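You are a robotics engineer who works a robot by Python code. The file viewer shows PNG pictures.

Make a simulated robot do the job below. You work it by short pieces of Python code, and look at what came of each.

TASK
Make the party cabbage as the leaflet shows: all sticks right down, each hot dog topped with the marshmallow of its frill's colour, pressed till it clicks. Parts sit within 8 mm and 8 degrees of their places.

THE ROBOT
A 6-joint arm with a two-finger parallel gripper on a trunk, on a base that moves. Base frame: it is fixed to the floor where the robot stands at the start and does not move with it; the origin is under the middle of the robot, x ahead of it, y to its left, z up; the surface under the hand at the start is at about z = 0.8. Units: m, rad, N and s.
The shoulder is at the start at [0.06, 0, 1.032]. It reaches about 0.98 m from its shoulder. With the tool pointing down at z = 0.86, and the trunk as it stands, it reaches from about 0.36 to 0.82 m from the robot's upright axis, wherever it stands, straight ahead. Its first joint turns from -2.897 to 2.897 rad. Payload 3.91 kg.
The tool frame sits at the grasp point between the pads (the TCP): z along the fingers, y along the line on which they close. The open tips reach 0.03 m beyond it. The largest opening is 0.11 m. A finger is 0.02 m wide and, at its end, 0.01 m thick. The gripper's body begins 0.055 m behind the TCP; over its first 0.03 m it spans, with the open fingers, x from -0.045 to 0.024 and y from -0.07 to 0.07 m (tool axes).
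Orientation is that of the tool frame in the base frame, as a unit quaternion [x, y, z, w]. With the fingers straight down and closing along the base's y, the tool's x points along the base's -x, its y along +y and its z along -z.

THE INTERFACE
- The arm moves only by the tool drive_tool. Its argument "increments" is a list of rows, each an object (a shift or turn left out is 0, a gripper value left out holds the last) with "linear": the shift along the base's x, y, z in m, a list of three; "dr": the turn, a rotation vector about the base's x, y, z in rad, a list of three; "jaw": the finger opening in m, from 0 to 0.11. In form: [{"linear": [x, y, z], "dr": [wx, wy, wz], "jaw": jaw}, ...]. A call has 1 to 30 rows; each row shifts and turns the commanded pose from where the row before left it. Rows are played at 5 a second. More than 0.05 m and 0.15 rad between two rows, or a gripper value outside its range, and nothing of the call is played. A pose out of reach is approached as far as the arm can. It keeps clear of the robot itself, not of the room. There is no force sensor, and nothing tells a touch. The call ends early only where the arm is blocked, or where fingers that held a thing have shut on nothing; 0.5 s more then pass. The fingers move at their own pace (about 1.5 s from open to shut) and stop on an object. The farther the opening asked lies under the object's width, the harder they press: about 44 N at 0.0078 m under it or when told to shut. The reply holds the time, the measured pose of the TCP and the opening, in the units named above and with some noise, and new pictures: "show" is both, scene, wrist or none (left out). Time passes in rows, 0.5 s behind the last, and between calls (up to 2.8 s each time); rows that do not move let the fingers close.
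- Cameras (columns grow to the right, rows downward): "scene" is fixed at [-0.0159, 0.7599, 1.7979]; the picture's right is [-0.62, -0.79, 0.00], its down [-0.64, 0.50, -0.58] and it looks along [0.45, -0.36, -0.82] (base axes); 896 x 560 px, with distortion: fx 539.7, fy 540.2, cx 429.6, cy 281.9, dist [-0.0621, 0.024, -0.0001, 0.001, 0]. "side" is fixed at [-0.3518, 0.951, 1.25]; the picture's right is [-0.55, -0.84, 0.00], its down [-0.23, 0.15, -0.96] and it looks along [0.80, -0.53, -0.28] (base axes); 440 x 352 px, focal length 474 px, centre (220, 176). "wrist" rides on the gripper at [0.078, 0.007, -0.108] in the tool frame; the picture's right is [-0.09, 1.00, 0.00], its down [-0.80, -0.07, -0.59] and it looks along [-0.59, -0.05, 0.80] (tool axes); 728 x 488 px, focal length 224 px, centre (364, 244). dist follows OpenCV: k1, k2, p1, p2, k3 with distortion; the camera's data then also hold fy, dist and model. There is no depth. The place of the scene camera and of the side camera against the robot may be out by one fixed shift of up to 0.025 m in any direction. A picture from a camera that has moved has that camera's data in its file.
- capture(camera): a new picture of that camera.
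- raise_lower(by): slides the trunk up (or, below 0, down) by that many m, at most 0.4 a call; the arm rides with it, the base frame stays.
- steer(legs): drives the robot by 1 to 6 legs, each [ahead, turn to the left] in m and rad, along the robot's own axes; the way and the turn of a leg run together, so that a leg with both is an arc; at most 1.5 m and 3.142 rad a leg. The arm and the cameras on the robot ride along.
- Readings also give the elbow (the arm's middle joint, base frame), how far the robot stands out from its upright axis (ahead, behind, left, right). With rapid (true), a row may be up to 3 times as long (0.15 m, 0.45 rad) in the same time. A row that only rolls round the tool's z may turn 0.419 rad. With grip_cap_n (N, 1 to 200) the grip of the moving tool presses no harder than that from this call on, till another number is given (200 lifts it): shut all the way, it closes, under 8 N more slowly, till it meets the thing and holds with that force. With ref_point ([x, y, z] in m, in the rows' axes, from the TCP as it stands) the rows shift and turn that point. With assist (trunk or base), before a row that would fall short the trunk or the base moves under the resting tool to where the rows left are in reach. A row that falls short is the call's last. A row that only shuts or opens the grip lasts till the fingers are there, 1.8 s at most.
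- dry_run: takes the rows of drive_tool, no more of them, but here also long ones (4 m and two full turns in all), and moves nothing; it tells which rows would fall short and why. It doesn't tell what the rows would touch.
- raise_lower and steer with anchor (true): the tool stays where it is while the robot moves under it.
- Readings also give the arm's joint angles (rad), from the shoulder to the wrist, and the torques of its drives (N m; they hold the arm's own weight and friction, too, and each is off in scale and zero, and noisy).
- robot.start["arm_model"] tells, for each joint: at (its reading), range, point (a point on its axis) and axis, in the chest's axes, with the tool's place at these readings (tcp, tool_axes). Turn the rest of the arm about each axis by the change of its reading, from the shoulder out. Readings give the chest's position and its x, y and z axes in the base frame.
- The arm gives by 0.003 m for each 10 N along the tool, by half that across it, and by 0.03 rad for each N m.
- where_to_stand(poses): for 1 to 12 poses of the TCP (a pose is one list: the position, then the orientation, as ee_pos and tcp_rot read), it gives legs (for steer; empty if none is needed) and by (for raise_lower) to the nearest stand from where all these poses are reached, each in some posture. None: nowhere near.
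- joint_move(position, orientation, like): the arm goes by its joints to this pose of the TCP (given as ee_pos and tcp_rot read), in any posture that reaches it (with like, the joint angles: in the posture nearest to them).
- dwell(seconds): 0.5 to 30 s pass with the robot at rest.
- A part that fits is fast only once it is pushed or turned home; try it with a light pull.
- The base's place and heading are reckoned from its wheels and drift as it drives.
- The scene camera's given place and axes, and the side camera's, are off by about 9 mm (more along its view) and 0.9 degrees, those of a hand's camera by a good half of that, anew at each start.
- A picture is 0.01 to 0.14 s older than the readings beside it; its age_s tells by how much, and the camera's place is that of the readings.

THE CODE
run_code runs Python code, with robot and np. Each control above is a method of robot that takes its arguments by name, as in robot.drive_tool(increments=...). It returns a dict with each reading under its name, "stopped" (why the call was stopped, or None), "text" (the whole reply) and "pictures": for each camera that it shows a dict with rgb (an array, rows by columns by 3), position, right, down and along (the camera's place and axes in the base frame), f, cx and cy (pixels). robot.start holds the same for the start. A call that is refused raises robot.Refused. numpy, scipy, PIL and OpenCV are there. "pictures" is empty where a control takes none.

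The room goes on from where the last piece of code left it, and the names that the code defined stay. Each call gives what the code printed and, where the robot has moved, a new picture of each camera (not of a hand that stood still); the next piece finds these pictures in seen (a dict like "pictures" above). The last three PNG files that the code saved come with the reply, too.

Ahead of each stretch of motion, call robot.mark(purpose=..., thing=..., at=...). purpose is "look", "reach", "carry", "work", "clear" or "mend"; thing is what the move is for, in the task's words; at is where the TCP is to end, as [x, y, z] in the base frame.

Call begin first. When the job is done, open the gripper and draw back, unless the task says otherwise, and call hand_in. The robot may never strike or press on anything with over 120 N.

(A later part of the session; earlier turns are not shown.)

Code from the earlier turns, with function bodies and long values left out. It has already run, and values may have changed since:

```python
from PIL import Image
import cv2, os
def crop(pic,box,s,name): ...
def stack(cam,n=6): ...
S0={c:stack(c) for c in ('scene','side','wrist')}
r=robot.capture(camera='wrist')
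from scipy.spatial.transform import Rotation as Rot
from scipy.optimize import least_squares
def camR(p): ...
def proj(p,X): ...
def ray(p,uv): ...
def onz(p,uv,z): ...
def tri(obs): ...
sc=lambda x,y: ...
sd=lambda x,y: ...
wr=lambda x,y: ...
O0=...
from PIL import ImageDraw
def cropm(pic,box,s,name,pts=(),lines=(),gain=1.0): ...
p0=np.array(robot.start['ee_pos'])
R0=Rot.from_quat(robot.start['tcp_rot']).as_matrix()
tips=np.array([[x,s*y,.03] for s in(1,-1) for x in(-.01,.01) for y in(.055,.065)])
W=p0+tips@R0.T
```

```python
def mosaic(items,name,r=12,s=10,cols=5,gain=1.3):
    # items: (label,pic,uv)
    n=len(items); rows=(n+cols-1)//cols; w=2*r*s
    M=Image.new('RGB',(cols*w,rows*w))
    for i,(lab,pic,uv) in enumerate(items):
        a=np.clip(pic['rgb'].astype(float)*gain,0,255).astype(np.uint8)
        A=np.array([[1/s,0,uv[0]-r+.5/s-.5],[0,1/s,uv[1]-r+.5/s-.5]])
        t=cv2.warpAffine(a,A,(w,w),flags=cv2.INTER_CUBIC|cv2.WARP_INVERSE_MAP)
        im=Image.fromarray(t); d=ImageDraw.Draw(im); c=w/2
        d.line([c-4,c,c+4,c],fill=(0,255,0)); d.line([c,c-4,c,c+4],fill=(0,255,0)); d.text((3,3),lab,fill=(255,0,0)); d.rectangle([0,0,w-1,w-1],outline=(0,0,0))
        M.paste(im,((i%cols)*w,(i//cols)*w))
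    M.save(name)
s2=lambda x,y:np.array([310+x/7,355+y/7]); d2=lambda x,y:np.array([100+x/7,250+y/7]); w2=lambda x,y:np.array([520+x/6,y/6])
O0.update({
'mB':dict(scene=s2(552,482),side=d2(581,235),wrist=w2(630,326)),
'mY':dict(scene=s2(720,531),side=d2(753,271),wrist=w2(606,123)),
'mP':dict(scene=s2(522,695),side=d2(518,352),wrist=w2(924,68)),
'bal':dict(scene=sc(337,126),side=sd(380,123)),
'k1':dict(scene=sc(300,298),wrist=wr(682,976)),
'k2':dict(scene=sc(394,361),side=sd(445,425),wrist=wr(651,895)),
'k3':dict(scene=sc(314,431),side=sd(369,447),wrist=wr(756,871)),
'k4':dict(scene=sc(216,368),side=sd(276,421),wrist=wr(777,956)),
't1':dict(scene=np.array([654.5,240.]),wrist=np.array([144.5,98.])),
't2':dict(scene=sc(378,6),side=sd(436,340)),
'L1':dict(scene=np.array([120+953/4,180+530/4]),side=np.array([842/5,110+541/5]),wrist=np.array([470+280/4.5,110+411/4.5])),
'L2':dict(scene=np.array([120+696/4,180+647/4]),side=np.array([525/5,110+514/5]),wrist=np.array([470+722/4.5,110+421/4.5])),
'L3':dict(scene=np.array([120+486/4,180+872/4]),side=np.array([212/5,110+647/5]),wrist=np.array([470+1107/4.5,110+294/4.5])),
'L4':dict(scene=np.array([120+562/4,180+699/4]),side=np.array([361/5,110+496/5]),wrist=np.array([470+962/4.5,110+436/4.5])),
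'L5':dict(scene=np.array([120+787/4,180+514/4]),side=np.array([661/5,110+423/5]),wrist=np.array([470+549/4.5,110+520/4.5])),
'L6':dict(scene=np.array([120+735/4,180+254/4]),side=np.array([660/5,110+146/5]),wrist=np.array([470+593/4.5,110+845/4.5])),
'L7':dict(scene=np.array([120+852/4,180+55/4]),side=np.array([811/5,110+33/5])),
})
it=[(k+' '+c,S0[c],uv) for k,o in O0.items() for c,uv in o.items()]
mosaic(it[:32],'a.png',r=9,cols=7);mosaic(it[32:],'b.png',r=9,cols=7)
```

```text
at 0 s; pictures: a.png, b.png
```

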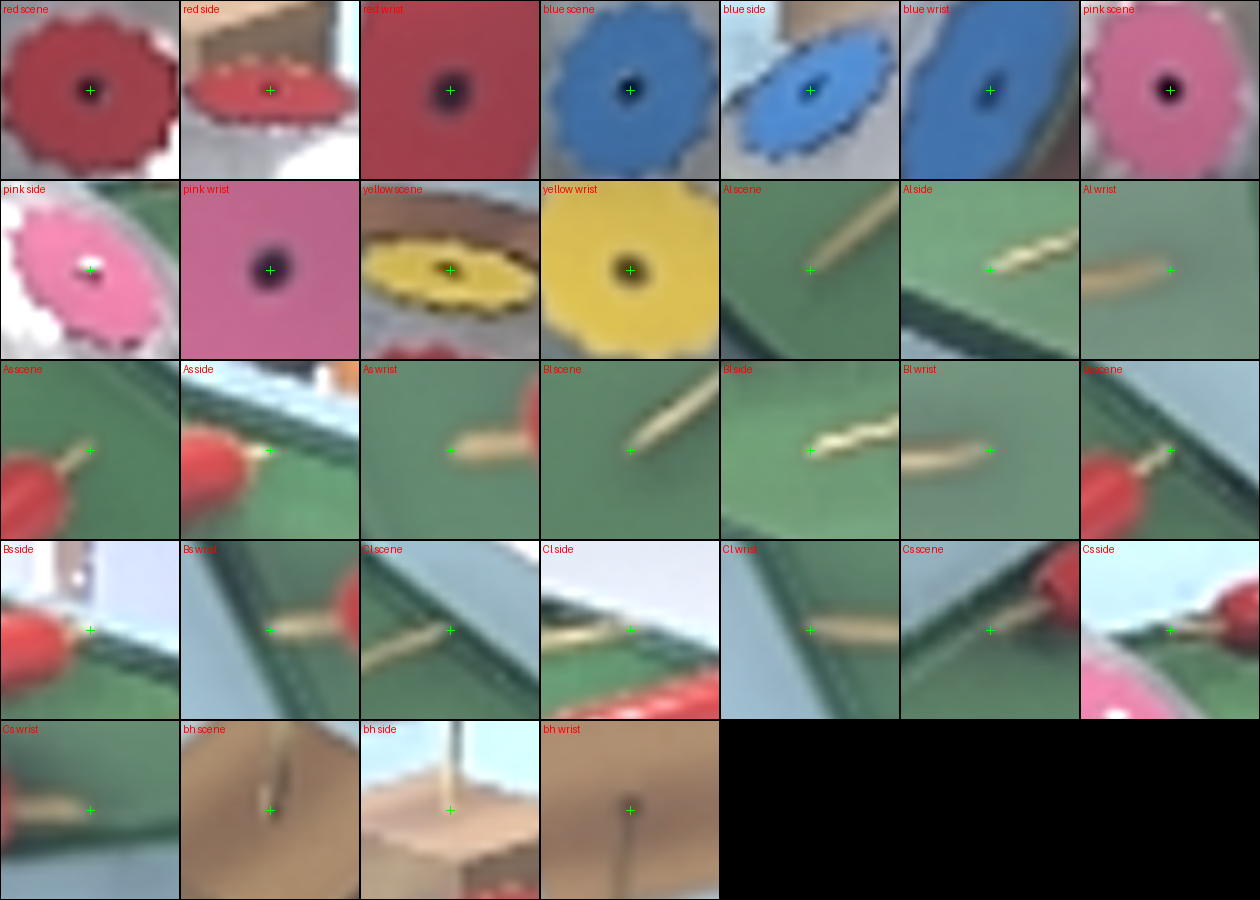

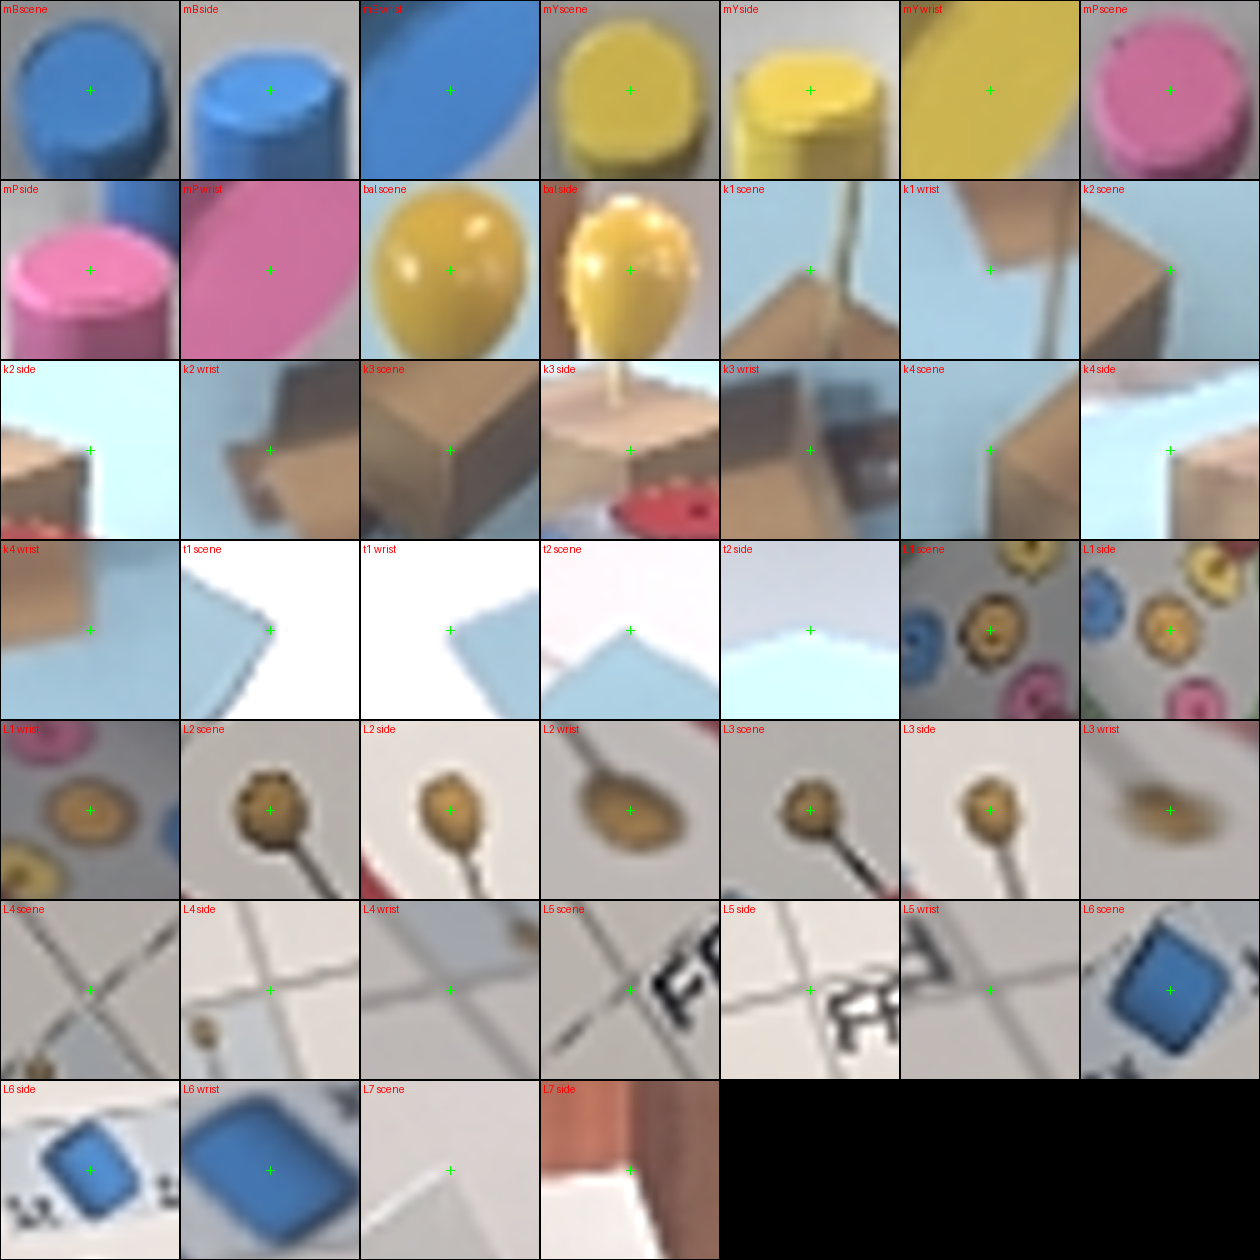

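```python
O0['L4']['scene']+= (-.1,1.0); O0['L4']['wrist']+=(-.5,0); O0['L4']['side']+=(.2,-.3); O0['k3']['wrist']+=(-.7,0); O0['L5']['side']+=(-.2,-.1)
# nominal hand-eye
HEp=np.array([.078,.007,-.108]); HER=R0.T@camR(S0['wrist'])
V={'v0':dict(p=p0,R=R0,pics=S0,w=.1102)}
OBS=[]  # (view,cam,name,uv,sigma) ; names starting with 'T:' are in the tool frame
for k,o in O0.items():
    sg=.25 if k in('red','blue','pink','yellow','L1','L2','L3','L5','L6') else (.8 if k[0] in 'ABC' or k=='bal' else .45)
    for c,uv in o.items(): OBS.append(('v0',c,k,np.array(uv,float),sg))
# finger corners: F:(side,x sign,outer)
def fcorner(nm,w,g):
    s,x,o=eval(nm[2:]); return np.array([x*(.01+g[0]),s*(w/2+g[1]+o*(.01+g[3])),.03+g[2]])
w3=lambda x,y:np.array([190+x/4,170+y/4]); s3=lambda x,y:np.array([495+x/9,120+y/9]); d3=lambda x,y:np.array([285+x/9,y/9])
for c,nm,uv in [('wrist','-1,1,0',w3(374,152)),('wrist','-1,-1,0',w3(408,248)),('wrist','1,1,0',w3(1068,93)),('wrist','1,-1,0',w3(1050,198)),
 ('scene','1,-1,1',s3(135,792)),('scene','1,1,1',s3(207,848)),('scene','1,1,0',s3(243,828)),('scene','-1,-1,0',s3(597,508)),('scene','-1,1,0',s3(669,565)),('scene','-1,1,1',s3(702,543)),
 ('side','1,-1,1',d3(146,876)),('side','1,1,1',d3(203,884)),('side','1,1,0',d3(232,881)),('side','-1,-1,0',d3(517,850)),('side','-1,1,0',d3(577,857)),('side','-1,1,1',d3(602,854))]:
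    OBS.append(('v0',c,'F:'+nm,uv,.5))
PT={}; CAL=dict(x=np.zeros(22)); DV={}
def cam(v,c,x=None,dv=None):
    x=CAL['x'] if x is None else x
    base=V[v]['pics'].get(c,S0[c]) if v in V else S0[c]
    q=dict(base)
    if c=='wrist':
        p,R=pose(v,dv); Rc=R@HER@Rot.from_rotvec(x[15:18]).as_matrix(); q['position']=p+R@(HEp+HER@x[12:15])
    else:
        o=0 if c=='scene' else 6; Rn=camR(S0[c]); Rc=Rn@Rot.from_rotvec(x[o+3:o+6]).as_matrix(); q['position']=S0[c]['position']+x[o:o+3]
    q['right'],q['down'],q['along']=Rc.T; return q
def pose(v,dv=None):
    d=(DV if dv is None else dv).get(v,np.zeros(6))
    return V[v]['p']+d[:3],Rot.from_rotvec(d[3:]).as_matrix()@V[v]['R']
EXTRA=[lambda P:[(P['mB'][2]-P['mY'][2])/3e-4,(P['mP'][2]-P['mY'][2])/3e-4,(P['t1'][2]-P['t2'][2])/3e-4]+[(P[k][2]-P['bh'][2])/4e-4 for k in('k1','k2','k3','k4')]+[(P[k][2]-P['Al'][2])/1e-3 for k in('As','Bl','Bs','Cl','Cs')]]
SP,SR=5e-4,1.5e-3
def BA(verbose=True):
    names=sorted({o[2] for o in OBS if not o[2].startswith('F:')}); views=sorted({o[0] for o in OBS})
    for n in names:
        if n not in PT:
            ob=[o for o in OBS if o[2]==n]
            if n.startswith('T:'): PT[n]=np.array([0.,0,.03])
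            else: PT[n]=tri([(cam(o[0],o[1]),o[3]) for o in ob])[0]
    z0=np.concatenate([CAL['x']]+[DV.get(v,np.zeros(6)) for v in views]+[PT[n] for n in names])
    G={}
    for i,o in enumerate(OBS): G.setdefault(o[:2],[]).append(i)
    def un(z):
        x=z[:22]; dv={v:z[22+6*i:28+6*i] for i,v in enumerate(views)}; b=22+6*len(views)
        return x,dv,{n:z[b+3*i:b+3*i+3] for i,n in enumerate(names)}
    UV=np.array([o[3] for o in OBS]); SG=np.array([o[4] for o in OBS])[:,None]
    def res(z,raw=False):
        x,dv,P=un(z); E=np.zeros((len(OBS),2))
        for (v,c),ii in G.items():
            p,R=pose(v,dv); X=[]
            for i in ii:
                n=OBS[i][2]
                X.append(p+R@fcorner(n,V[v]['w'],x[18:]) if n.startswith('F:') else p+R@P[n] if n.startswith('T:') else P[n])
            E[ii]=proj(cam(v,c,x,dv),np.array(X))-UV[ii]
        if raw: return E
        pri=[x[0:3]/.016,x[3:6]/.012,x[6:9]/.016,x[9:12]/.012,(x[0:3]-x[6:9])/.012,x[12:15]/np.array([.004,.004,.007]),x[15:18]/.007,x[18:22]/np.array([4e-4,4e-4,6e-4,1e-3])]
        pri+=[dv[v]/np.array([SP]*3+[SR]*3) for v in views]
        return np.concatenate([(E/SG).ravel()]+pri+[np.array(f(P)) for f in EXTRA])
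    s=least_squares(res,z0,x_scale=1e-3,loss='soft_l1',f_scale=2,max_nfev=30)
    x,dv,P=un(s.x); CAL['x']=x; DV.update(dv); PT.update(P)
    sd_=np.sqrt(np.diag(np.linalg.pinv(s.jac.T@s.jac))); sx,sdv,sP=un(sd_); CAL['sP']=sP
    E=res(s.x,True)
    if verbose:
        print('cost',s.cost,'n',len(s.fun),'par',len(z0)); print('scene',x[:6],'side',x[6:12]);print('wrist',x[12:18],'+-',sx[12:18],'fing',x[18:])
        for o,e in zip(OBS,E):
            if np.linalg.norm(e)>2.8*o[4]: print(' out',o[:3],e)
BA()
for n in PT: print(n,PT[n],CAL['sP'][n])
```

```text
cost 24.297586541808098 n 231 par 112
scene [ 0.0025  0.001  -0.0197 -0.0085 -0.0006 -0.0038] side [ 0.0034  0.0048 -0.0171  0.0039 -0.0021 -0.0099]
wrist [-0.0037  0.0009  0.0087 -0.0015 -0.0017  0.0033] +- [0.0007 0.0008 0.0011 0.0045 0.004  0.0023] fing [-0.0005  0.0003 -0.0001 -0.0008]
Al [0.3452 0.138  0.8156] [0.0018 0.0017 0.0028]
As [ 0.3541 -0.0433  0.8155] [0.002  0.0028 0.0029]
Bl [0.433  0.1138 0.8157] [0.0021 0.002  0.0029]
Bs [ 0.4374 -0.0672  0.8155] [0.0023 0.0031 0.003 ]
Cl [ 0.4983 -0.0669  0.8154] [0.0027 0.0032 0.003 ]
Cs [0.5242 0.1113 0.8157] [0.0027 0.0022 0.0029]
L1 [0.5157 0.5257 0.8642] [0.002  0.0025 0.0025]
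L2 [0.5132 0.665  0.904 ] [0.0021 0.0034 0.0025]
L3 [0.4808 0.7938 0.8889] [0.0023 0.0042 0.0028]
L4 [0.5138 0.7284 0.9243] [0.0022 0.0038 0.0026]
L5 [0.5373 0.5977 0.9244] [0.002  0.0029 0.0023]
L6 [0.6034 0.5648 1.0265] [0.0021 0.0027 0.002 ]
L7 [0.6415 0.4728 1.0635] [0.0028 0.0023 0.0022]
bal [0.5911 0.1609 0.9919] [0.0038 0.0033 0.0032]
bh [0.5957 0.1614 0.8418] [0.0025 0.0018 0.0026]
blue [0.3836 0.3707 0.8929] [0.0013 0.0015 0.002 ]
k1 [0.6281 0.1375 0.8418] [0.0028 0.0019 0.0027]
k2 [0.5699 0.1291 0.8418] [0.0024 0.0018 0.0026]
k3 [0.5596 0.1867 0.842 ] [0.0023 0.0016 0.0026]
k4 [0.6184 0.196  0.8418] [0.0027 0.0018 0.0026]
mB [0.305  0.605  0.8282] [0.002  0.0029 0.0027]
mP [0.2642 0.6438 0.8283] [0.0021 0.0032 0.0027]
mY [0.2673 0.5783 0.8282] [0.002  0.0027 0.0027]
pink [0.325  0.317  0.8933] [0.0013 0.0012 0.002 ]
red [0.3695 0.3272 0.9074] [0.0012 0.0012 0.0019]
t1 [ 0.2919 -0.1514  0.8007] [0.002  0.0038 0.0039]
t2 [ 0.7957 -0.0641  0.8007] [0.005  0.004  0.0039]
yellow [0.4004 0.2932 0.8937] [0.0013 0.0012 0.0022]
at 0 s; pictures: none, as the robot has not moved
```

```python
Lp=np.array([PT['L%d'%i] for i in range(1,7)]); c=Lp.mean(0); nL=np.linalg.svd(Lp-c)[2][2]; nL*=np.sign(nL[2])
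ex=np.cross([0,0,1],nL); ex/=np.linalg.norm(ex); ey=np.cross(ex,nL); print(nL,ex,ey)
Lc=c
def rect(camd,u0,u1,v0,v1,res=2.5e-4):
    U,Vv=np.meshgrid(np.arange(u0,u1,res),np.arange(v0,v1,res)); X=Lc+U.reshape(-1,1)*ex+Vv.reshape(-1,1)*ey
    uv=proj(camd,X).reshape(*U.shape,2).astype(np.float32)-.5
    return cv2.remap(camd['rgb'],uv[...,0],uv[...,1],cv2.INTER_CUBIC).astype(float)
ims=[rect(cam('v0',c_),-.10,.20,-.02,.14,2e-4) for c_ in('scene','side','wrist')]
ims=[i/np.median(i.reshape(-1,3),0)*220 for i in ims]
Image.fromarray(np.clip(np.mean(ims,0),0,255).astype(np.uint8)).save('a.png')
AM=robot.start['arm_model']; Q0=np.array(AM['at']); RG=np.array(AM['range']); AP=np.array(AM['point']); AX=np.array(AM['axis']); J=[0,1,3,4,5,6]
chest=np.array(robot.start['chest position'])
def fk(q,ch=None,all_=False):
    ch=chest if ch is None else ch
    R=np.eye(3);t=np.zeros(3);pts=[]
    for j in J:
        pts.append(R@AP[j]+t+ch)
        Rj=Rot.from_rotvec(AX[j]/np.linalg.norm(AX[j])*(q[j]-Q0[j])).as_matrix()
        t=t+R@(AP[j]-Rj@AP[j]);R=R@Rj
    p=R@np.array(AM['tcp'])+t+ch; Rt=R@np.array(AM['tool_axes']).T
    return (p,Rt,pts) if all_ else (p,Rt)
def ik(p,R,q0,ch=None):
    def f(z):
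        q=np.zeros(7);q[J]=z;a,B=fk(q,ch); return np.r_[a-p,.3*Rot.from_matrix(B@R.T).as_rotvec()]
    s=least_squares(f,np.array(q0)[J],method='lm'); q=np.zeros(7);q[J]=s.x; return q,np.linalg.norm(s.fun)
print(fk(np.array(robot.start['joint angles'])))
cs=cam('v0','scene')
for nm,uv in [('g1',sc(732,256)),('g2',sc(1099,541)),('g3',sc(762,812)),('g4',sc(394,486)),('rim',sc(560,360)),('rim',sc(450,437))]: print(nm,onz(cs,uv,.812))
for nm,uv in [('Lbr',(398,315)),('Lbl',(240,461))]: print(nm,onz(cs,uv,.8))
for nm,uv in [('w',s2(585,65)),('w',s2(997,452)),('w',s2(465,975)),('w',s2(58,535))]: print(nm,onz(cs,uv,.81))
for nm,a,b in [('A',sc(828,629),sc(962,521)),('B',sc(727,486),sc(862,391)),('C',sc(675,356),sc(512,427))]: print(nm,onz(cs,a,.8155),onz(cs,b,.8155))
```

```text
[-0.8525 -0.1563  0.4989] [ 0.1804 -0.9836  0.    ] [-0.4907 -0.09   -0.8667]
(array([0.3721, 0.2215, 1.1545]), array([[-1.    ,  0.0001, -0.0003],
       [ 0.0001,  1.    , -0.0001],
       [ 0.0003, -0.0001, -1.    ]]))
g1 [ 0.5392 -0.0713  0.812 ]
g2 [ 0.308  -0.0755  0.812 ]
g3 [0.3003 0.1551 0.812 ]
g4 [0.5314 0.1601 0.812 ]
rim [0.5412 0.0448 0.812 ]
rim [0.5376 0.1195 0.812 ]
Lbr [0.4966 0.4462 0.8   ]
Lbl [0.4221 0.8558 0.8   ]
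w [0.4045 0.5234 0.81  ]
w [0.245  0.5036 0.81  ]
w [0.2212 0.6927 0.81  ]
w [0.3787 0.7136 0.81  ]
A [0.3489 0.0637 0.8155] [ 0.3536 -0.0311  0.8155]
B [0.4349 0.0401 0.8155] [ 0.4366 -0.0534  0.8155]
C [0.5072 0.0017 0.8155] [0.5223 0.0946 0.8155]
at 0 s; pictures: a.png
```

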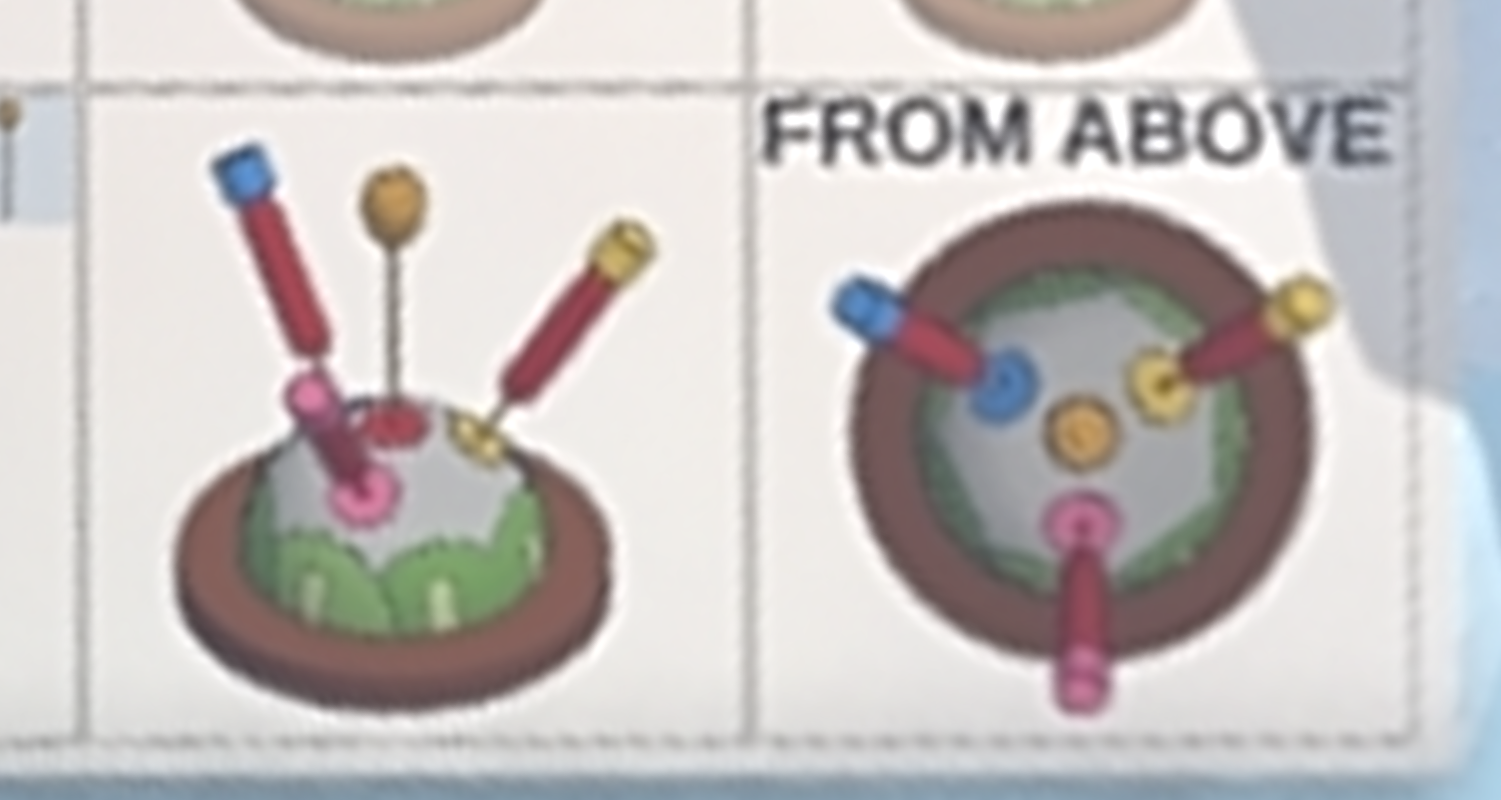

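```python
U=lambda v:np.array(v,float)/np.linalg.norm(v); ez=np.array([0,0,1.]); rad=np.radians
def holes():
    m=np.mean([PT[k] for k in('pink','blue','yellow')],0); c=(3*m+PT['red'])/4; H={}
    for k in('pink','blue','yellow'):
        h=PT[k]-c;h[2]=0;H[k]=(PT[k].copy(),U(h)*np.sin(rad(35))+ez*np.cos(rad(35)))
    H['red']=(PT['red'].copy(),ez); return H
H=holes()
def Rdu(d,u,lam):
    z=np.sin(lam)*d-np.cos(lam)*u;x=np.cos(lam)*d+np.sin(lam)*u;return np.array([x,np.cross(z,x),z]).T
def Rins(k,lam,psi):
    d=-H[k][1];u=U(ez-d*d[2]);u=Rot.from_rotvec(d*psi).apply(u);return Rdu(d,u,lam)
qs=np.array(robot.start['joint angles'])
wrap=lambda q:(q+np.pi)%(2*np.pi)-np.pi
def iks(p,R,ch=None):
    q0=qs.copy(); az=np.arctan2(p[1],p[0]-.06); q0[0]=-az; q0[6]=wrap(az+np.pi-np.arctan2(R[1,0],R[0,0])); q,e=ik(p,R,q0,ch); return wrap(q),round(e,4)
for k,lam in(('A',30),('B',30),('C',17)):
    s=PT[k+'l']-PT[k+'s'];s[2]=0;s=U(s);R=Rdu(s,ez,rad(lam));g=PT[k+'l']-.1*s
    print(k,*iks(g-.024*R[:,2],R))
for k in('yellow','blue','pink'):
  for lam in (17,30):
    for psi in(-90,-60,-30,0,30,60,90):
        R=Rins(k,rad(lam),rad(psi));g=H[k][0]+.11*H[k][1]; g2=H[k][0]+.045*H[k][1]
        print(k,lam,psi,R[:,2].round(2),iks(g-.024*R[:,2],R)[0].round(2),iks(g2-.024*R[:,2],R)[0].round(2))
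p,R,pts=fk(qs,all_=True)
def circ(c,n,r,m=32):
    a=U(np.cross(n,[.3,.5,.8]));b=np.cross(U(n),a);t=np.linspace(0,2*np.pi,m)[:,None];return c+r*(np.cos(t)*a+np.sin(t)*b)
cropm(S0['scene'],(490,10,690,220),5,'a.png',lines=[proj(cs,circ(pts[4]+t*AX[5],AX[5],.036)) for t in(-.045,.045)])
```

```text
A [0.2554 0.4579 0.     2.5286 1.0366 0.5872 0.2694] 0.0
B [0.2624 0.5458 0.     2.2787 0.8698 0.6782 0.497 ] 0.0
C [-0.208   0.605   0.      2.0271 -0.4595  0.6672 -0.833 ] 0.0
yellow 17 -90 [ 0.59  0.77 -0.24] [-0.28  0.32  0.    2.67 -0.66 -1.21  0.73] [-0.41  0.53  0.    2.69 -0.49 -1.4   0.59]
yellow 17 -60 [ 0.76  0.39 -0.51] [-0.64  0.1   0.    2.63  0.25 -0.63  0.5 ] [-0.79  0.29  0.    2.66  0.36 -0.85  0.54]
yellow 17 -30 [ 0.7  -0.06 -0.71] [-0.86  0.13  0.    2.37 -1.41  0.61  2.57] [-0.97  0.28  0.    2.39 -1.55  0.65  2.85]
yellow 17 0 [ 0.41 -0.46 -0.79] [-0.88  0.33  0.    2.03 -0.78  1.06  2.2 ] [-0.96  0.43  0.    2.04 -0.79  1.01  2.35]
yellow 17 30 [-0.01 -0.7  -0.71] [-0.81  0.57  0.    1.68 -0.49  1.53  2.16] [-0.88  0.65  0.    1.7  -0.46  1.46  2.25]
yellow 17 60 [-0.46 -0.72 -0.51] [-0.7   0.8   0.    1.38 -0.28  1.96  2.26] [-0.76  0.88  0.    1.4  -0.22  1.88  2.33]
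yellow 17 90 [-0.82 -0.52 -0.24] [-0.57  0.98  0.    1.21  0.    2.28  2.51] [-0.62  1.05  0.    1.23  0.07  2.19  2.56]
yellow 30 -90 [ 0.45  0.8  -0.41] [-0.22  0.23  0.    2.57 -1.   -0.94  1.  ] [-0.34  0.39  0.    2.63 -0.76 -1.06  0.77]
yellow 30 -60 [ 0.6   0.45 -0.66] [-0.52  0.05  0.    2.54 -0.31 -0.31  0.94] [-0.66  0.2   0.    2.6   0.01 -0.5   0.72]
yellow 30 -30 [ 0.54  0.05 -0.84] [-0.74  0.09  0.    2.32 -0.94  0.42  2.02] [-0.84  0.21  0.    2.36 -1.27  0.4   2.46]
yellow 30 0 [ 0.28 -0.31 -0.91] [-0.79  0.28  0.    2.01 -0.55  0.95  1.96] [-0.87  0.37  0.    2.05 -0.58  0.87  2.11]
yellow 30 30 [-0.1  -0.53 -0.84] [-0.74  0.5   0.    1.7  -0.34  1.43  2.07] [-0.81  0.58  0.    1.73 -0.31  1.33  2.16]
yellow 30 60 [-0.51 -0.56 -0.66] [-0.64  0.72  0.    1.43 -0.15  1.83  2.26] [-0.7   0.79  0.    1.47 -0.1   1.73  2.32]
yellow 30 90 [-0.83 -0.37 -0.41] [-0.52  0.89  0.    1.28  0.11  2.12  2.56] [-0.58  0.95  0.    1.32  0.16  2.01  2.6 ]
blue 17 -90 [-0.96  0.13 -0.24] [-0.62  1.02  0.    1.13  0.85  2.05 -1.81] [-0.58  1.03  0.    1.28  0.76  1.96 -1.96]
blue 17 -60 [-0.72  0.47 -0.51] [-0.57  0.72  0.    1.54  0.9   1.52 -1.75] [-0.53  0.75  0.    1.67  0.88  1.44 -1.89]
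blue 17 -30 [-0.3   0.63 -0.71] [-0.61  0.45  0.    1.89  1.01  0.96 -1.66] [-0.56  0.49  0.    2.02  1.09  0.9  -1.86]
blue 17 0 [ 0.19  0.59 -0.79] [-0.78  0.26  0.    2.13  1.12  0.32 -1.48] [-0.73  0.31  0.    2.27  1.65  0.31 -2.08]
blue 17 30 [ 0.61  0.34 -0.71] [-1.05  0.26  0.    2.19 -1.59  0.37  1.57] [-1.03  0.31  0.    2.33  1.07 -0.41 -1.06]
blue 17 60 [ 0.86 -0.04 -0.51] [-1.25  0.46  0.    2.04 -1.42  0.99  1.76] [-1.25  0.51  0.    2.17 -1.55  0.97  1.98]
blue 17 90 [ 0.86 -0.45 -0.24] [-1.3   0.73  0.    1.75 -1.25  1.51  1.86] [-1.31  0.77  0.    1.87 -1.26  1.46  2.02]
blue 30 -90 [-0.91 -0.01 -0.41] [-0.66  1.    0.    1.07  0.67  2.03 -1.82] [-0.63  0.99  0.    1.24  0.6   1.91 -1.95]
blue 30 -60 [-0.69  0.29 -0.66] [-0.63  0.71  0.    1.45  0.7   1.53 -1.63] [-0.59  0.72  0.    1.6   0.69  1.42 -1.76]
blue 30 -30 [-0.31  0.44 -0.84] [-0.67  0.46  0.    1.77  0.7   1.   -1.37] [-0.63  0.48  0.    1.91  0.77  0.9  -1.54]
blue 30 0 [ 0.13  0.4  -0.91] [-0.82  0.3   0.    1.98  0.39  0.49 -0.74] [-0.79  0.32  0.    2.13  0.59  0.35 -1.  ]
blue 30 30 [ 0.51  0.18 -0.84] [-1.05  0.3   0.    2.03 -0.83  0.5   0.83] [-1.03  0.33  0.    2.18 -1.14  0.39  1.16]
blue 30 60 [ 0.73 -0.16 -0.66] [-1.21  0.47  0.    1.9  -1.09  1.    1.45] [-1.21  0.49  0.    2.05 -1.21  0.92  1.65]
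blue 30 90 [ 0.74 -0.54 -0.41] [-1.27  0.71  0.    1.64 -1.05  1.49  1.72] [-1.27  0.74  0.    1.79 -1.07  1.41  1.87]
pink 17 -90 [ 0.37 -0.9  -0.24] [-1.34  0.67  0.    1.86 -0.62  1.83 -2.86] [-1.28  0.8   0.    1.79 -0.67  1.76 -2.85]
pink 17 -60 [-0.04 -0.86 -0.51] [-1.17  0.6   0.    1.77 -0.31  1.76 -2.78] [-1.12  0.73  0.    1.7  -0.35  1.69 -2.79]
pink 17 -30 [-0.39 -0.58 -0.71] [-0.98  0.5   0.    1.81  0.    1.62 -2.72] [-0.93  0.63  0.    1.74 -0.03  1.55 -2.75]
pink 17 0 [-0.6  -0.14 -0.79] [-0.77  0.37  0.    1.95  0.33  1.41 -2.74] [-0.74  0.52  0.    1.88  0.32  1.34 -2.8 ]
pink 17 30 [-0.6   0.35 -0.71] [-0.58  0.26  0.    2.18  0.73  1.21 -2.91] [-0.55  0.43  0.    2.11  0.74  1.15 -2.99]
pink 17 60 [-0.4   0.76 -0.51] [-0.41  0.21  0.    2.46  1.25  1.13  3.04] [-0.39  0.41  0.    2.38  1.28  1.1   2.92]
pink 17 90 [-0.05  0.97 -0.24] [-0.36  0.3   0.    2.74  1.86  1.3   2.61] [-0.34  0.54  0.    2.63  1.87  1.34  2.48]
pink 30 -90 [ 0.47 -0.78 -0.41] [-1.38  0.55  0.    1.96 -0.66  1.64 -2.87] [-1.31  0.68  0.    1.91 -0.72  1.55 -2.85]
pink 30 -60 [ 0.1  -0.75 -0.66] [-1.21  0.48  0.    1.88 -0.37  1.57 -2.76] [-1.15  0.61  0.    1.83 -0.41  1.48 -2.77]
pink 30 -30 [-0.22 -0.49 -0.84] [-1.02  0.38  0.    1.91 -0.07  1.43 -2.68] [-0.97  0.51  0.    1.86 -0.1   1.34 -2.71]
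pink 30 0 [-0.41 -0.09 -0.91] [-0.83  0.26  0.    2.04  0.26  1.22 -2.67] [-0.78  0.4   0.    1.99  0.25  1.13 -2.73]
pink 30 30 [-0.41  0.35 -0.84] [-0.64  0.14  0.    2.26  0.68  1.01 -2.8 ] [-0.6   0.31  0.    2.2   0.71  0.93 -2.92]
pink 30 60 [-0.23  0.72 -0.66] [-0.5   0.06  0.    2.52  1.27  0.89 -3.13] [-0.46  0.28  0.    2.46  1.37  0.86  2.96]
pink 30 90 [ 0.09  0.91 -0.41] [-0.48  0.1   0.    2.79  2.03  1.02  2.71] [-0.44  0.37  0.    2.71  2.08  1.12  2.52]
at 0 s; pictures: a.png
```

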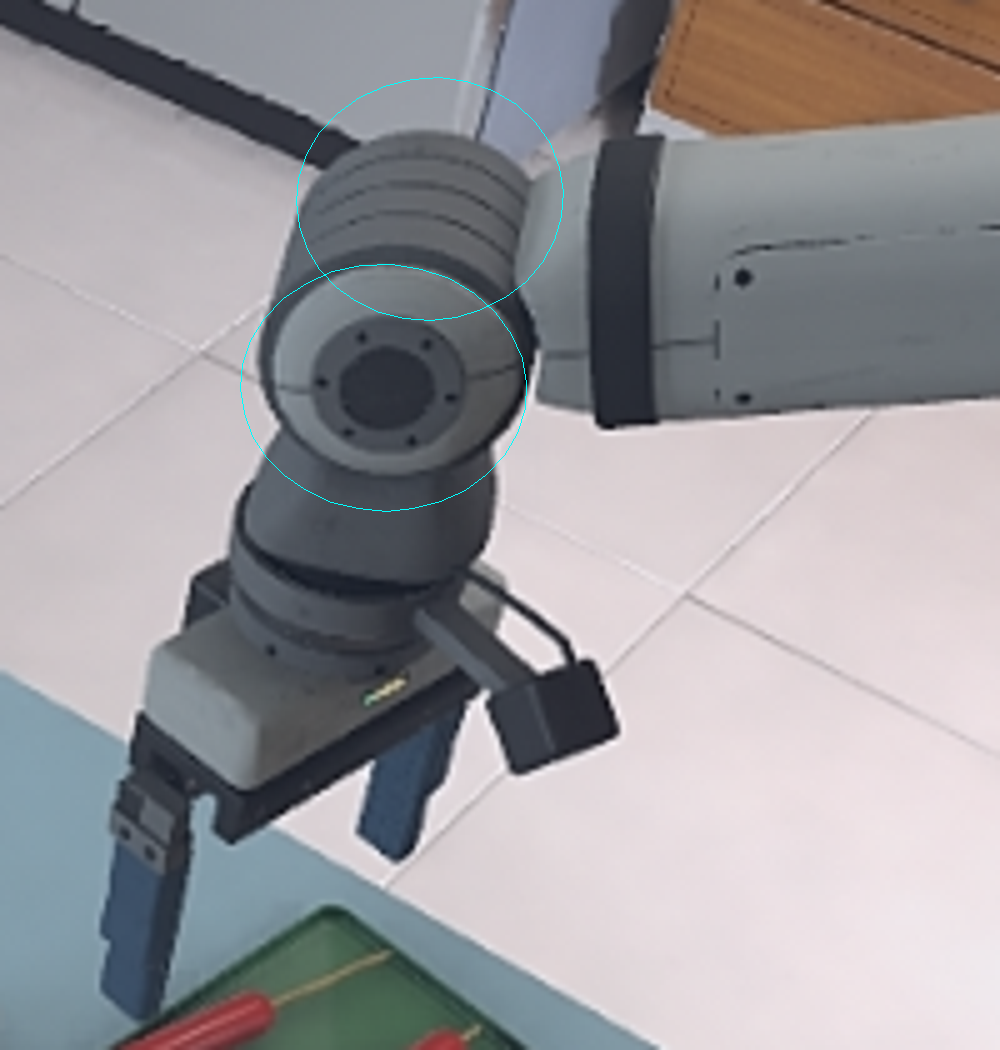

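```python
from scipy.spatial.transform import Slerp
from scipy.ndimage import gaussian_filter1d
CMD=dict(p=np.array([.3718,.2213,1.1544]),R=R0.copy(),jaw=.11); LOG=[]; LAST=dict(r=robot.start)
def plan(wps,v=.04,w=.12,round_=.02,nmin=2,start=None):
    st=start or (CMD['p'],CMD['R'])
    Ps=np.array([st[0]]+[a[0] for a in wps]); Rs=Rot.from_matrix([st[1]]+[a[1] for a in wps])
    T=np.r_[0,np.cumsum([max(np.linalg.norm(Ps[i+1]-Ps[i])/v,(Rs[i+1]*Rs[i].inv()).magnitude()/w,1e-3) for i in range(len(wps))])]
    N=600;t=np.linspace(0,T[-1],N); X=np.stack([np.interp(t,T,Ps[:,i]) for i in range(3)],1); Qq=Slerp(T,Rs)(t).as_quat()
    for i in range(1,N):
        if Qq[i]@Qq[i-1]<0: Qq[i]*=-1
    Z=np.c_[X,Qq]
    if len(wps)>1 and round_>0:
        Zp=np.r_[2*Z[0]-Z[:0:-1],Z,2*Z[-1]-Z[-2::-1]]; Z=gaussian_filter1d(Zp,min(round_/v/T[-1]*N,N/5),axis=0)[N-1:2*N-1]
    n=max(nmin,int(np.ceil(T[-1]+min(2,T[-1])))); k=np.arange(n); sp=np.minimum(1,np.minimum(k+1,n-k)/3); s=np.cumsum(sp)/sp.sum()*T[-1]
    Zs=np.stack([np.interp(s,t,Z[:,i]) for i in range(7)],1)
    return [(z[:3],Rot.from_quat(z[3:]).as_matrix()) for z in Zs]
def torows(path,jaw=None,jfrac=(0,1)):
    p,R=CMD['p'],CMD['R'];rows=[];n=len(path)
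    for i,(a,B) in enumerate(path):
        r=dict(linear=(a-p).tolist(),dr=Rot.from_matrix(B@R.T).as_rotvec().tolist()); p,R=a,B
        if jaw is not None and i==int(jfrac[0]*n): r['jaw']=float(jaw)
        rows.append(r)
    return rows
def record(r,name=None):
    LAST['r']=r; p=np.array(r['ee_pos']);R=Rot.from_quat(r['tcp_rot']).as_matrix(); q=np.array(r['joint angles'])
    pf,Rf=fk(q,np.array(r['chest position'])); e=lambda a,B:np.r_[(a-CMD['p'])*1e3,Rot.from_matrix(B@CMD['R'].T).as_rotvec()*1e3].round(1)
    print('t',r['time'],'stop',r['stopped'],'p',p,'w',r['gripper_width'],'q',q,'tau',r['joint torques'],'chest',r['chest position'])
    print('  read-cmd',e(p,R),'fk-cmd',e(pf,Rf))
    d=dict(p=p,R=R,pics=dict(r['pictures']),w=r['gripper_width'],cmd=(CMD['p'].copy(),CMD['R'].copy()),fk=(pf,Rf),read=(p,R),q=q,tau=np.array(r['joint torques']))
    if 'wrist' in r['pictures']:
        c=r['pictures']['wrist'];Rc=camR(c)@HER.T;pc=c['position']-Rc@HEp; print('  cam-cmd',e(pc,Rc)); d['campose']=(pc,Rc)
    LOG.append(d)
    if name:
        for c in('scene','side','wrist'):
            if c not in d['pics']: d['pics'][c]=robot.capture(camera=c)['pictures'][c]
        V[name]=d
def run(path,jaw=None,name=None,jfrac=(0,1),extra=(),**kw):
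    rows=torows(path,jaw,jfrac)+list(extra); assert len(rows)<=30,len(rows)
    r=robot.drive_tool(increments=rows,show='both',**kw)
    if path: CMD['p'],CMD['R']=path[-1][0].copy(),path[-1][1].copy()
    record(r,name)
    if r['stopped']: print(r['text'])
    return r
def dry(path):
    r=robot.dry_run(increments=torows(path)); print(len(path),'rows',r['text'])
def grasp_pose(k,lam,lever,zt=.0245):
    s=PT[k+'l']-PT[k+'s'];s[2]=0;s=U(s);R=Rdu(s,ez,rad(lam));g=PT[k+'l']-lever*s
    return g-zt*R[:,2],R
pg,Rg=grasp_pose('B',30,.105)
ph=pg+[0,0,.06]
Rm=Slerp([0,1],Rot.from_matrix([R0,Rg]))(.6).as_matrix(); pm=CMD['p']+(ph-CMD['p'])*np.array([.55,.55,.4])
pa=plan([(pm,Rm)]); dry(plan([(pm,Rm),(ph,Rg),(pg,Rg)]));print(pm,ph,pg)
robot.mark(purpose='reach',thing='hot dog',at=pg.tolist())
r=run(pa,jaw=.05,name='v1')
```

```text
17 rows every row is in reach
[0.407  0.0977 1.0514] [ 0.4358 -0.0034  0.8969] [ 0.4358 -0.0034  0.8369]
t 2.7 stop None p [0.4073 0.098  1.0513] w 0.0502 q [-0.091  0.028  0.     2.164  0.372  1.066  0.806] tau [0.72, -10.66, 0.16, -6.69, 0.27, 0.12, 0.0] chest [0.0006, 0.0009, 1.0312]
  read-cmd [ 0.3  0.3 -0.1 -0.5  2.  -2.6] fk-cmd [ 1.3  0.4  0.6 -0.8  0.4 -2.1]
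  cam-cmd [-0.2 -0.7  0.9 -0.5  1.5 -5. ]
at 3 s; pictures: scene, wrist, side
```

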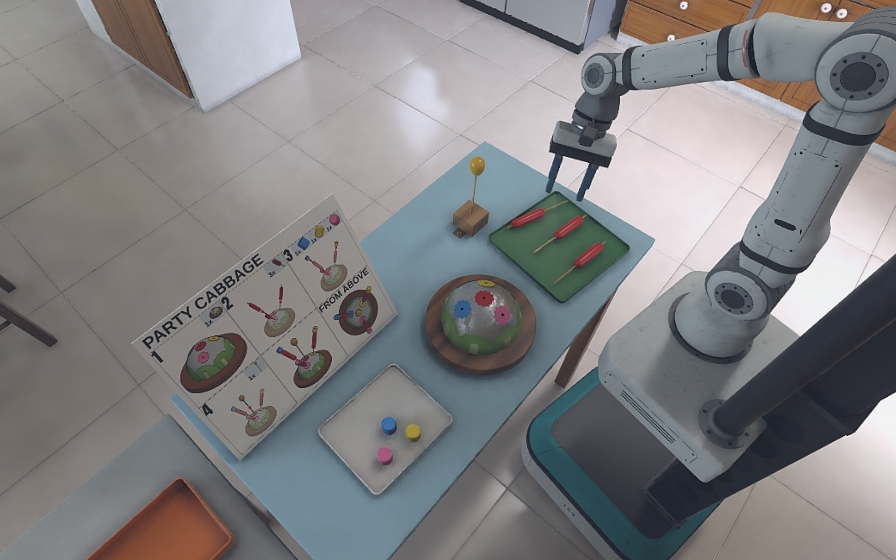

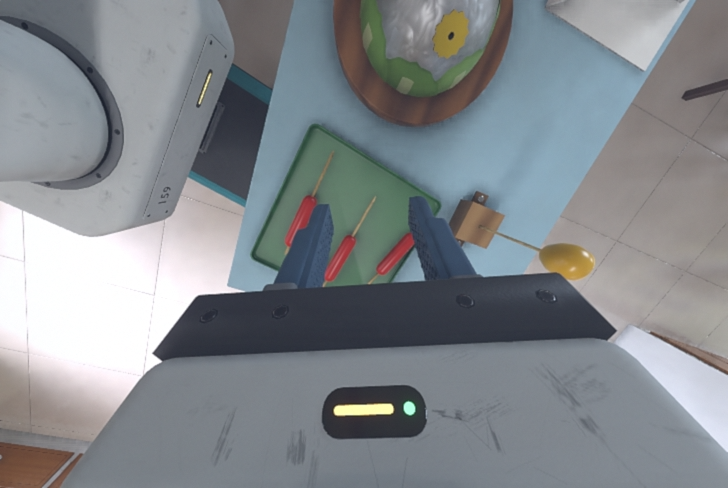

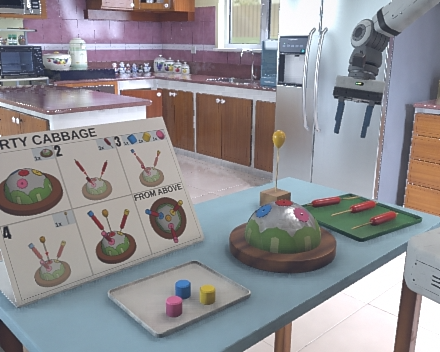

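```python
def fuse(d):
    L=[d['read'],d['fk']]+([d['campose']] if 'campose' in d else []); w=np.array([1,1.5,1][:len(L)])
    d['p']=np.average([a for a,_ in L],0,w); d['R']=Rot.from_matrix([b for _,b in L]).mean(np.array([1,3,1][:len(L)])).as_matrix()
c=S0['wrist'];Rc=camR(c)@HER.T
V['v0'].update(read=(p0,R0),fk=fk(qs),campose=(c['position']-Rc@HEp,Rc)); fuse(V['v0']); fuse(V['v1'])
def world(v,n):
    p,R=pose(v)
    return p+R@fcorner(n,V[v]['w'],CAL['x'][18:]) if n.startswith('F:') else p+R@PT[n] if n.startswith('T:') else PT[n]
PRED={}
def show(v,lst,name='a.png',r=9,cols=7,gain=1.3):
    it=[]
    for c,ns in lst:
        for n in ns:
            uv=proj(cam(v,c),world(v,n)); PRED[v,c,n]=uv; it.append((n+' '+c,V[v]['pics'][c],uv))
    mosaic(it,name,r=r,cols=cols,gain=gain); PRED['last']=[(v,c,n) for c,ns in lst for n in ns]; PRED['geo']=(r,cols)
def pick(pts,sg=.45):
    r,cols=PRED['geo'];w=20*r
    for t in pts:
        x,y=t[:2];i=int(y//w)*cols+int(x//w);v,c,n=PRED['last'][i]; uv=PRED[v,c,n]+(np.array([x%w,y%w])-w/2)/10
        OBS[:]=[o for o in OBS if o[:3]!=(v,c,n)]; OBS.append((v,c,n,uv,t[2] if len(t)>2 else sg))
FI=['F:-1,1,0','F:-1,-1,0','F:1,1,0','F:1,-1,0']; FF=['F:-1,1,1','F:-1,1,0','F:1,1,0','F:1,1,1']
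show('v1',[('wrist',['yellow','Al','Bl','bh','k1','k2','k3','k4','t1','bal']+FI),('scene',FF),('side',FF)])
```

```text
at 3 s; pictures: a.png
```

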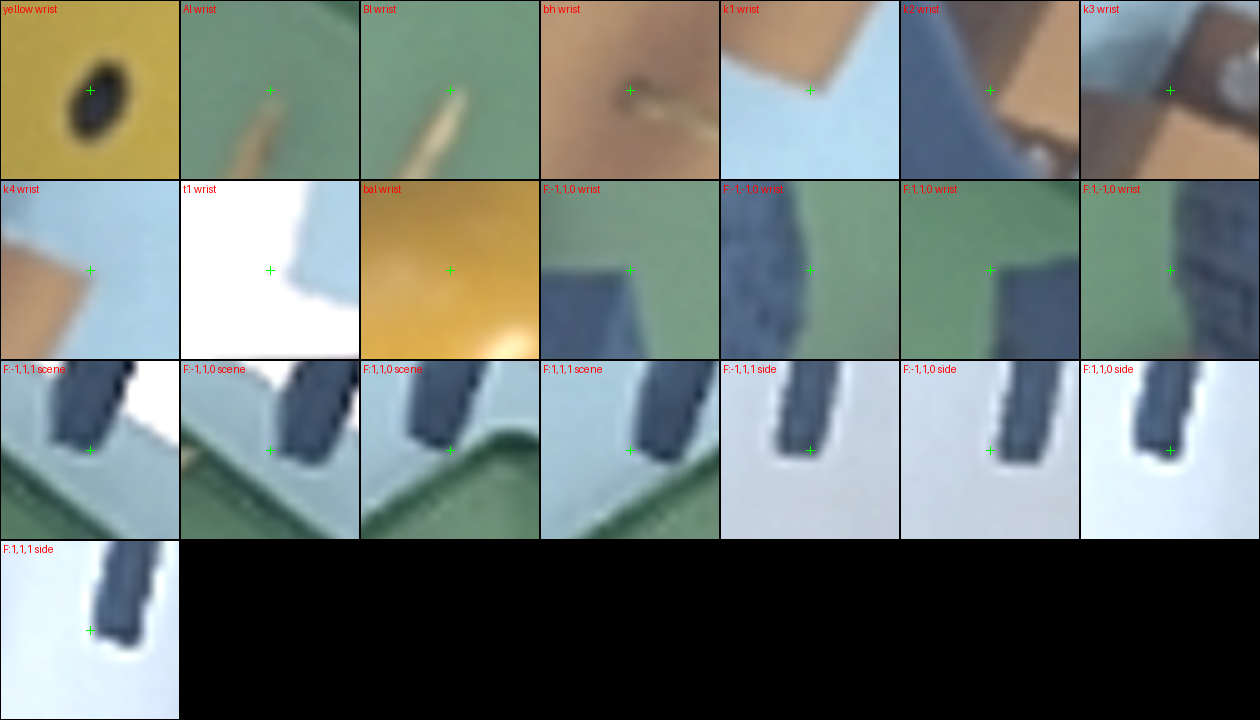

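```python
pick([(98,101,.2),(278,93,.8),(462,88,.8),(632,100),(824,97),(996,117),(1171,107),(91,278),(284,285),(630,270),(808,272),(996,270),(1170,272),
      (95,456,.6),(276,456,.6),(447,455,.6),(634,453,.6),(818,459,.7),(998,461,.7),(1178,461,.7),(94,637,.7)])
BA(); print({k:PT[k] for k in('Bl','Bs','t1','yellow')})
pg,Rg=grasp_pose('B',30,.105); ph=pg+[0,0,.045]
r=run(plan([(ph,Rg)]),jaw=.044,name='v2')
```

```text
cost 34.405203032307156 n 279 par 118
scene [ 0.0021  0.0042 -0.0181 -0.0076  0.0005 -0.0055] side [ 0.002   0.007  -0.0155  0.0029 -0.0023 -0.0126]
wrist [-0.0035  0.001   0.0082 -0.0009 -0.0029  0.0022] +- [0.0005 0.0006 0.0009 0.0027 0.0027 0.002 ] fing [-0.0004  0.0006 -0.     -0.0007]
{'Bl': array([0.4335, 0.1144, 0.8162]), 'Bs': array([ 0.4384, -0.0681,  0.8159]), 't1': array([ 0.293 , -0.155 ,  0.7988]), 'yellow': array([0.4011, 0.2935, 0.8936])}
t 4.7 stop None p [ 0.4344 -0.0023  0.8821] w 0.0442 q [0.272 0.435 0.    2.272 0.763 0.763 0.628] tau [-0.5, -15.93, -0.14, -4.06, 0.12, 0.41, 0.01] chest [0.0005, 0.0008, 1.0312]
  read-cmd [-2.3  0.5 -0.3 -0.1  5.1 -2.3] fk-cmd [-0.8  0.5 -1.3  0.3  3.5 -3.5]
  cam-cmd [-1.3 -1.8 -1.7 -0.3  2.9 -5.4]
at 5 s; pictures: scene, wrist, side
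```

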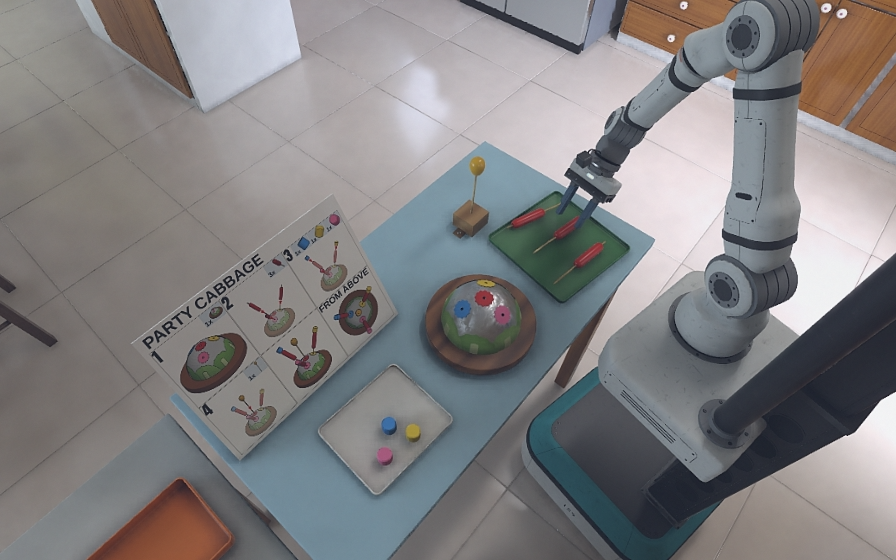

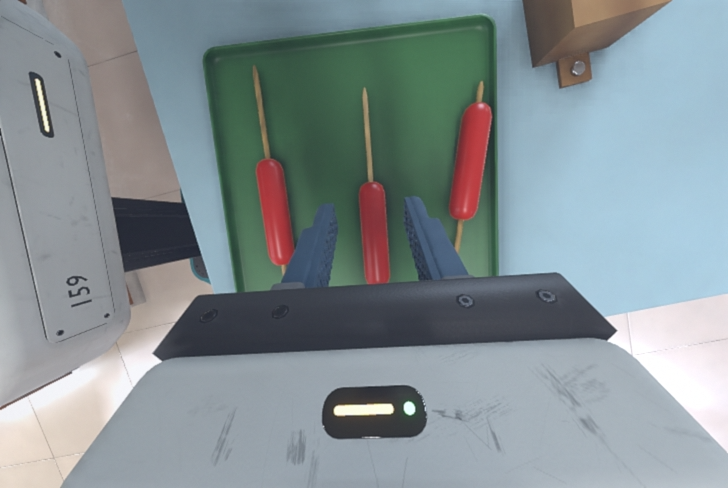

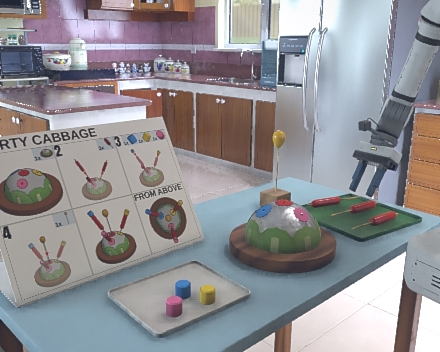

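```python
fuse(V['v2'])
show('v2',[('wrist',['Al','Bl','Cs','k2','k1']+FI),('scene',FF),('side',FF)])
cw=cam('v2','wrist')
cropm(V['v2']['pics']['wrist'],(230,50,520,300),5,'b.png',lines=[proj(cw,np.array([PT[k+'l'],PT[k+'s']])) for k in 'ABC'],gain=1.3)
```

```text
at 5 s; pictures: a.png, b.png
```

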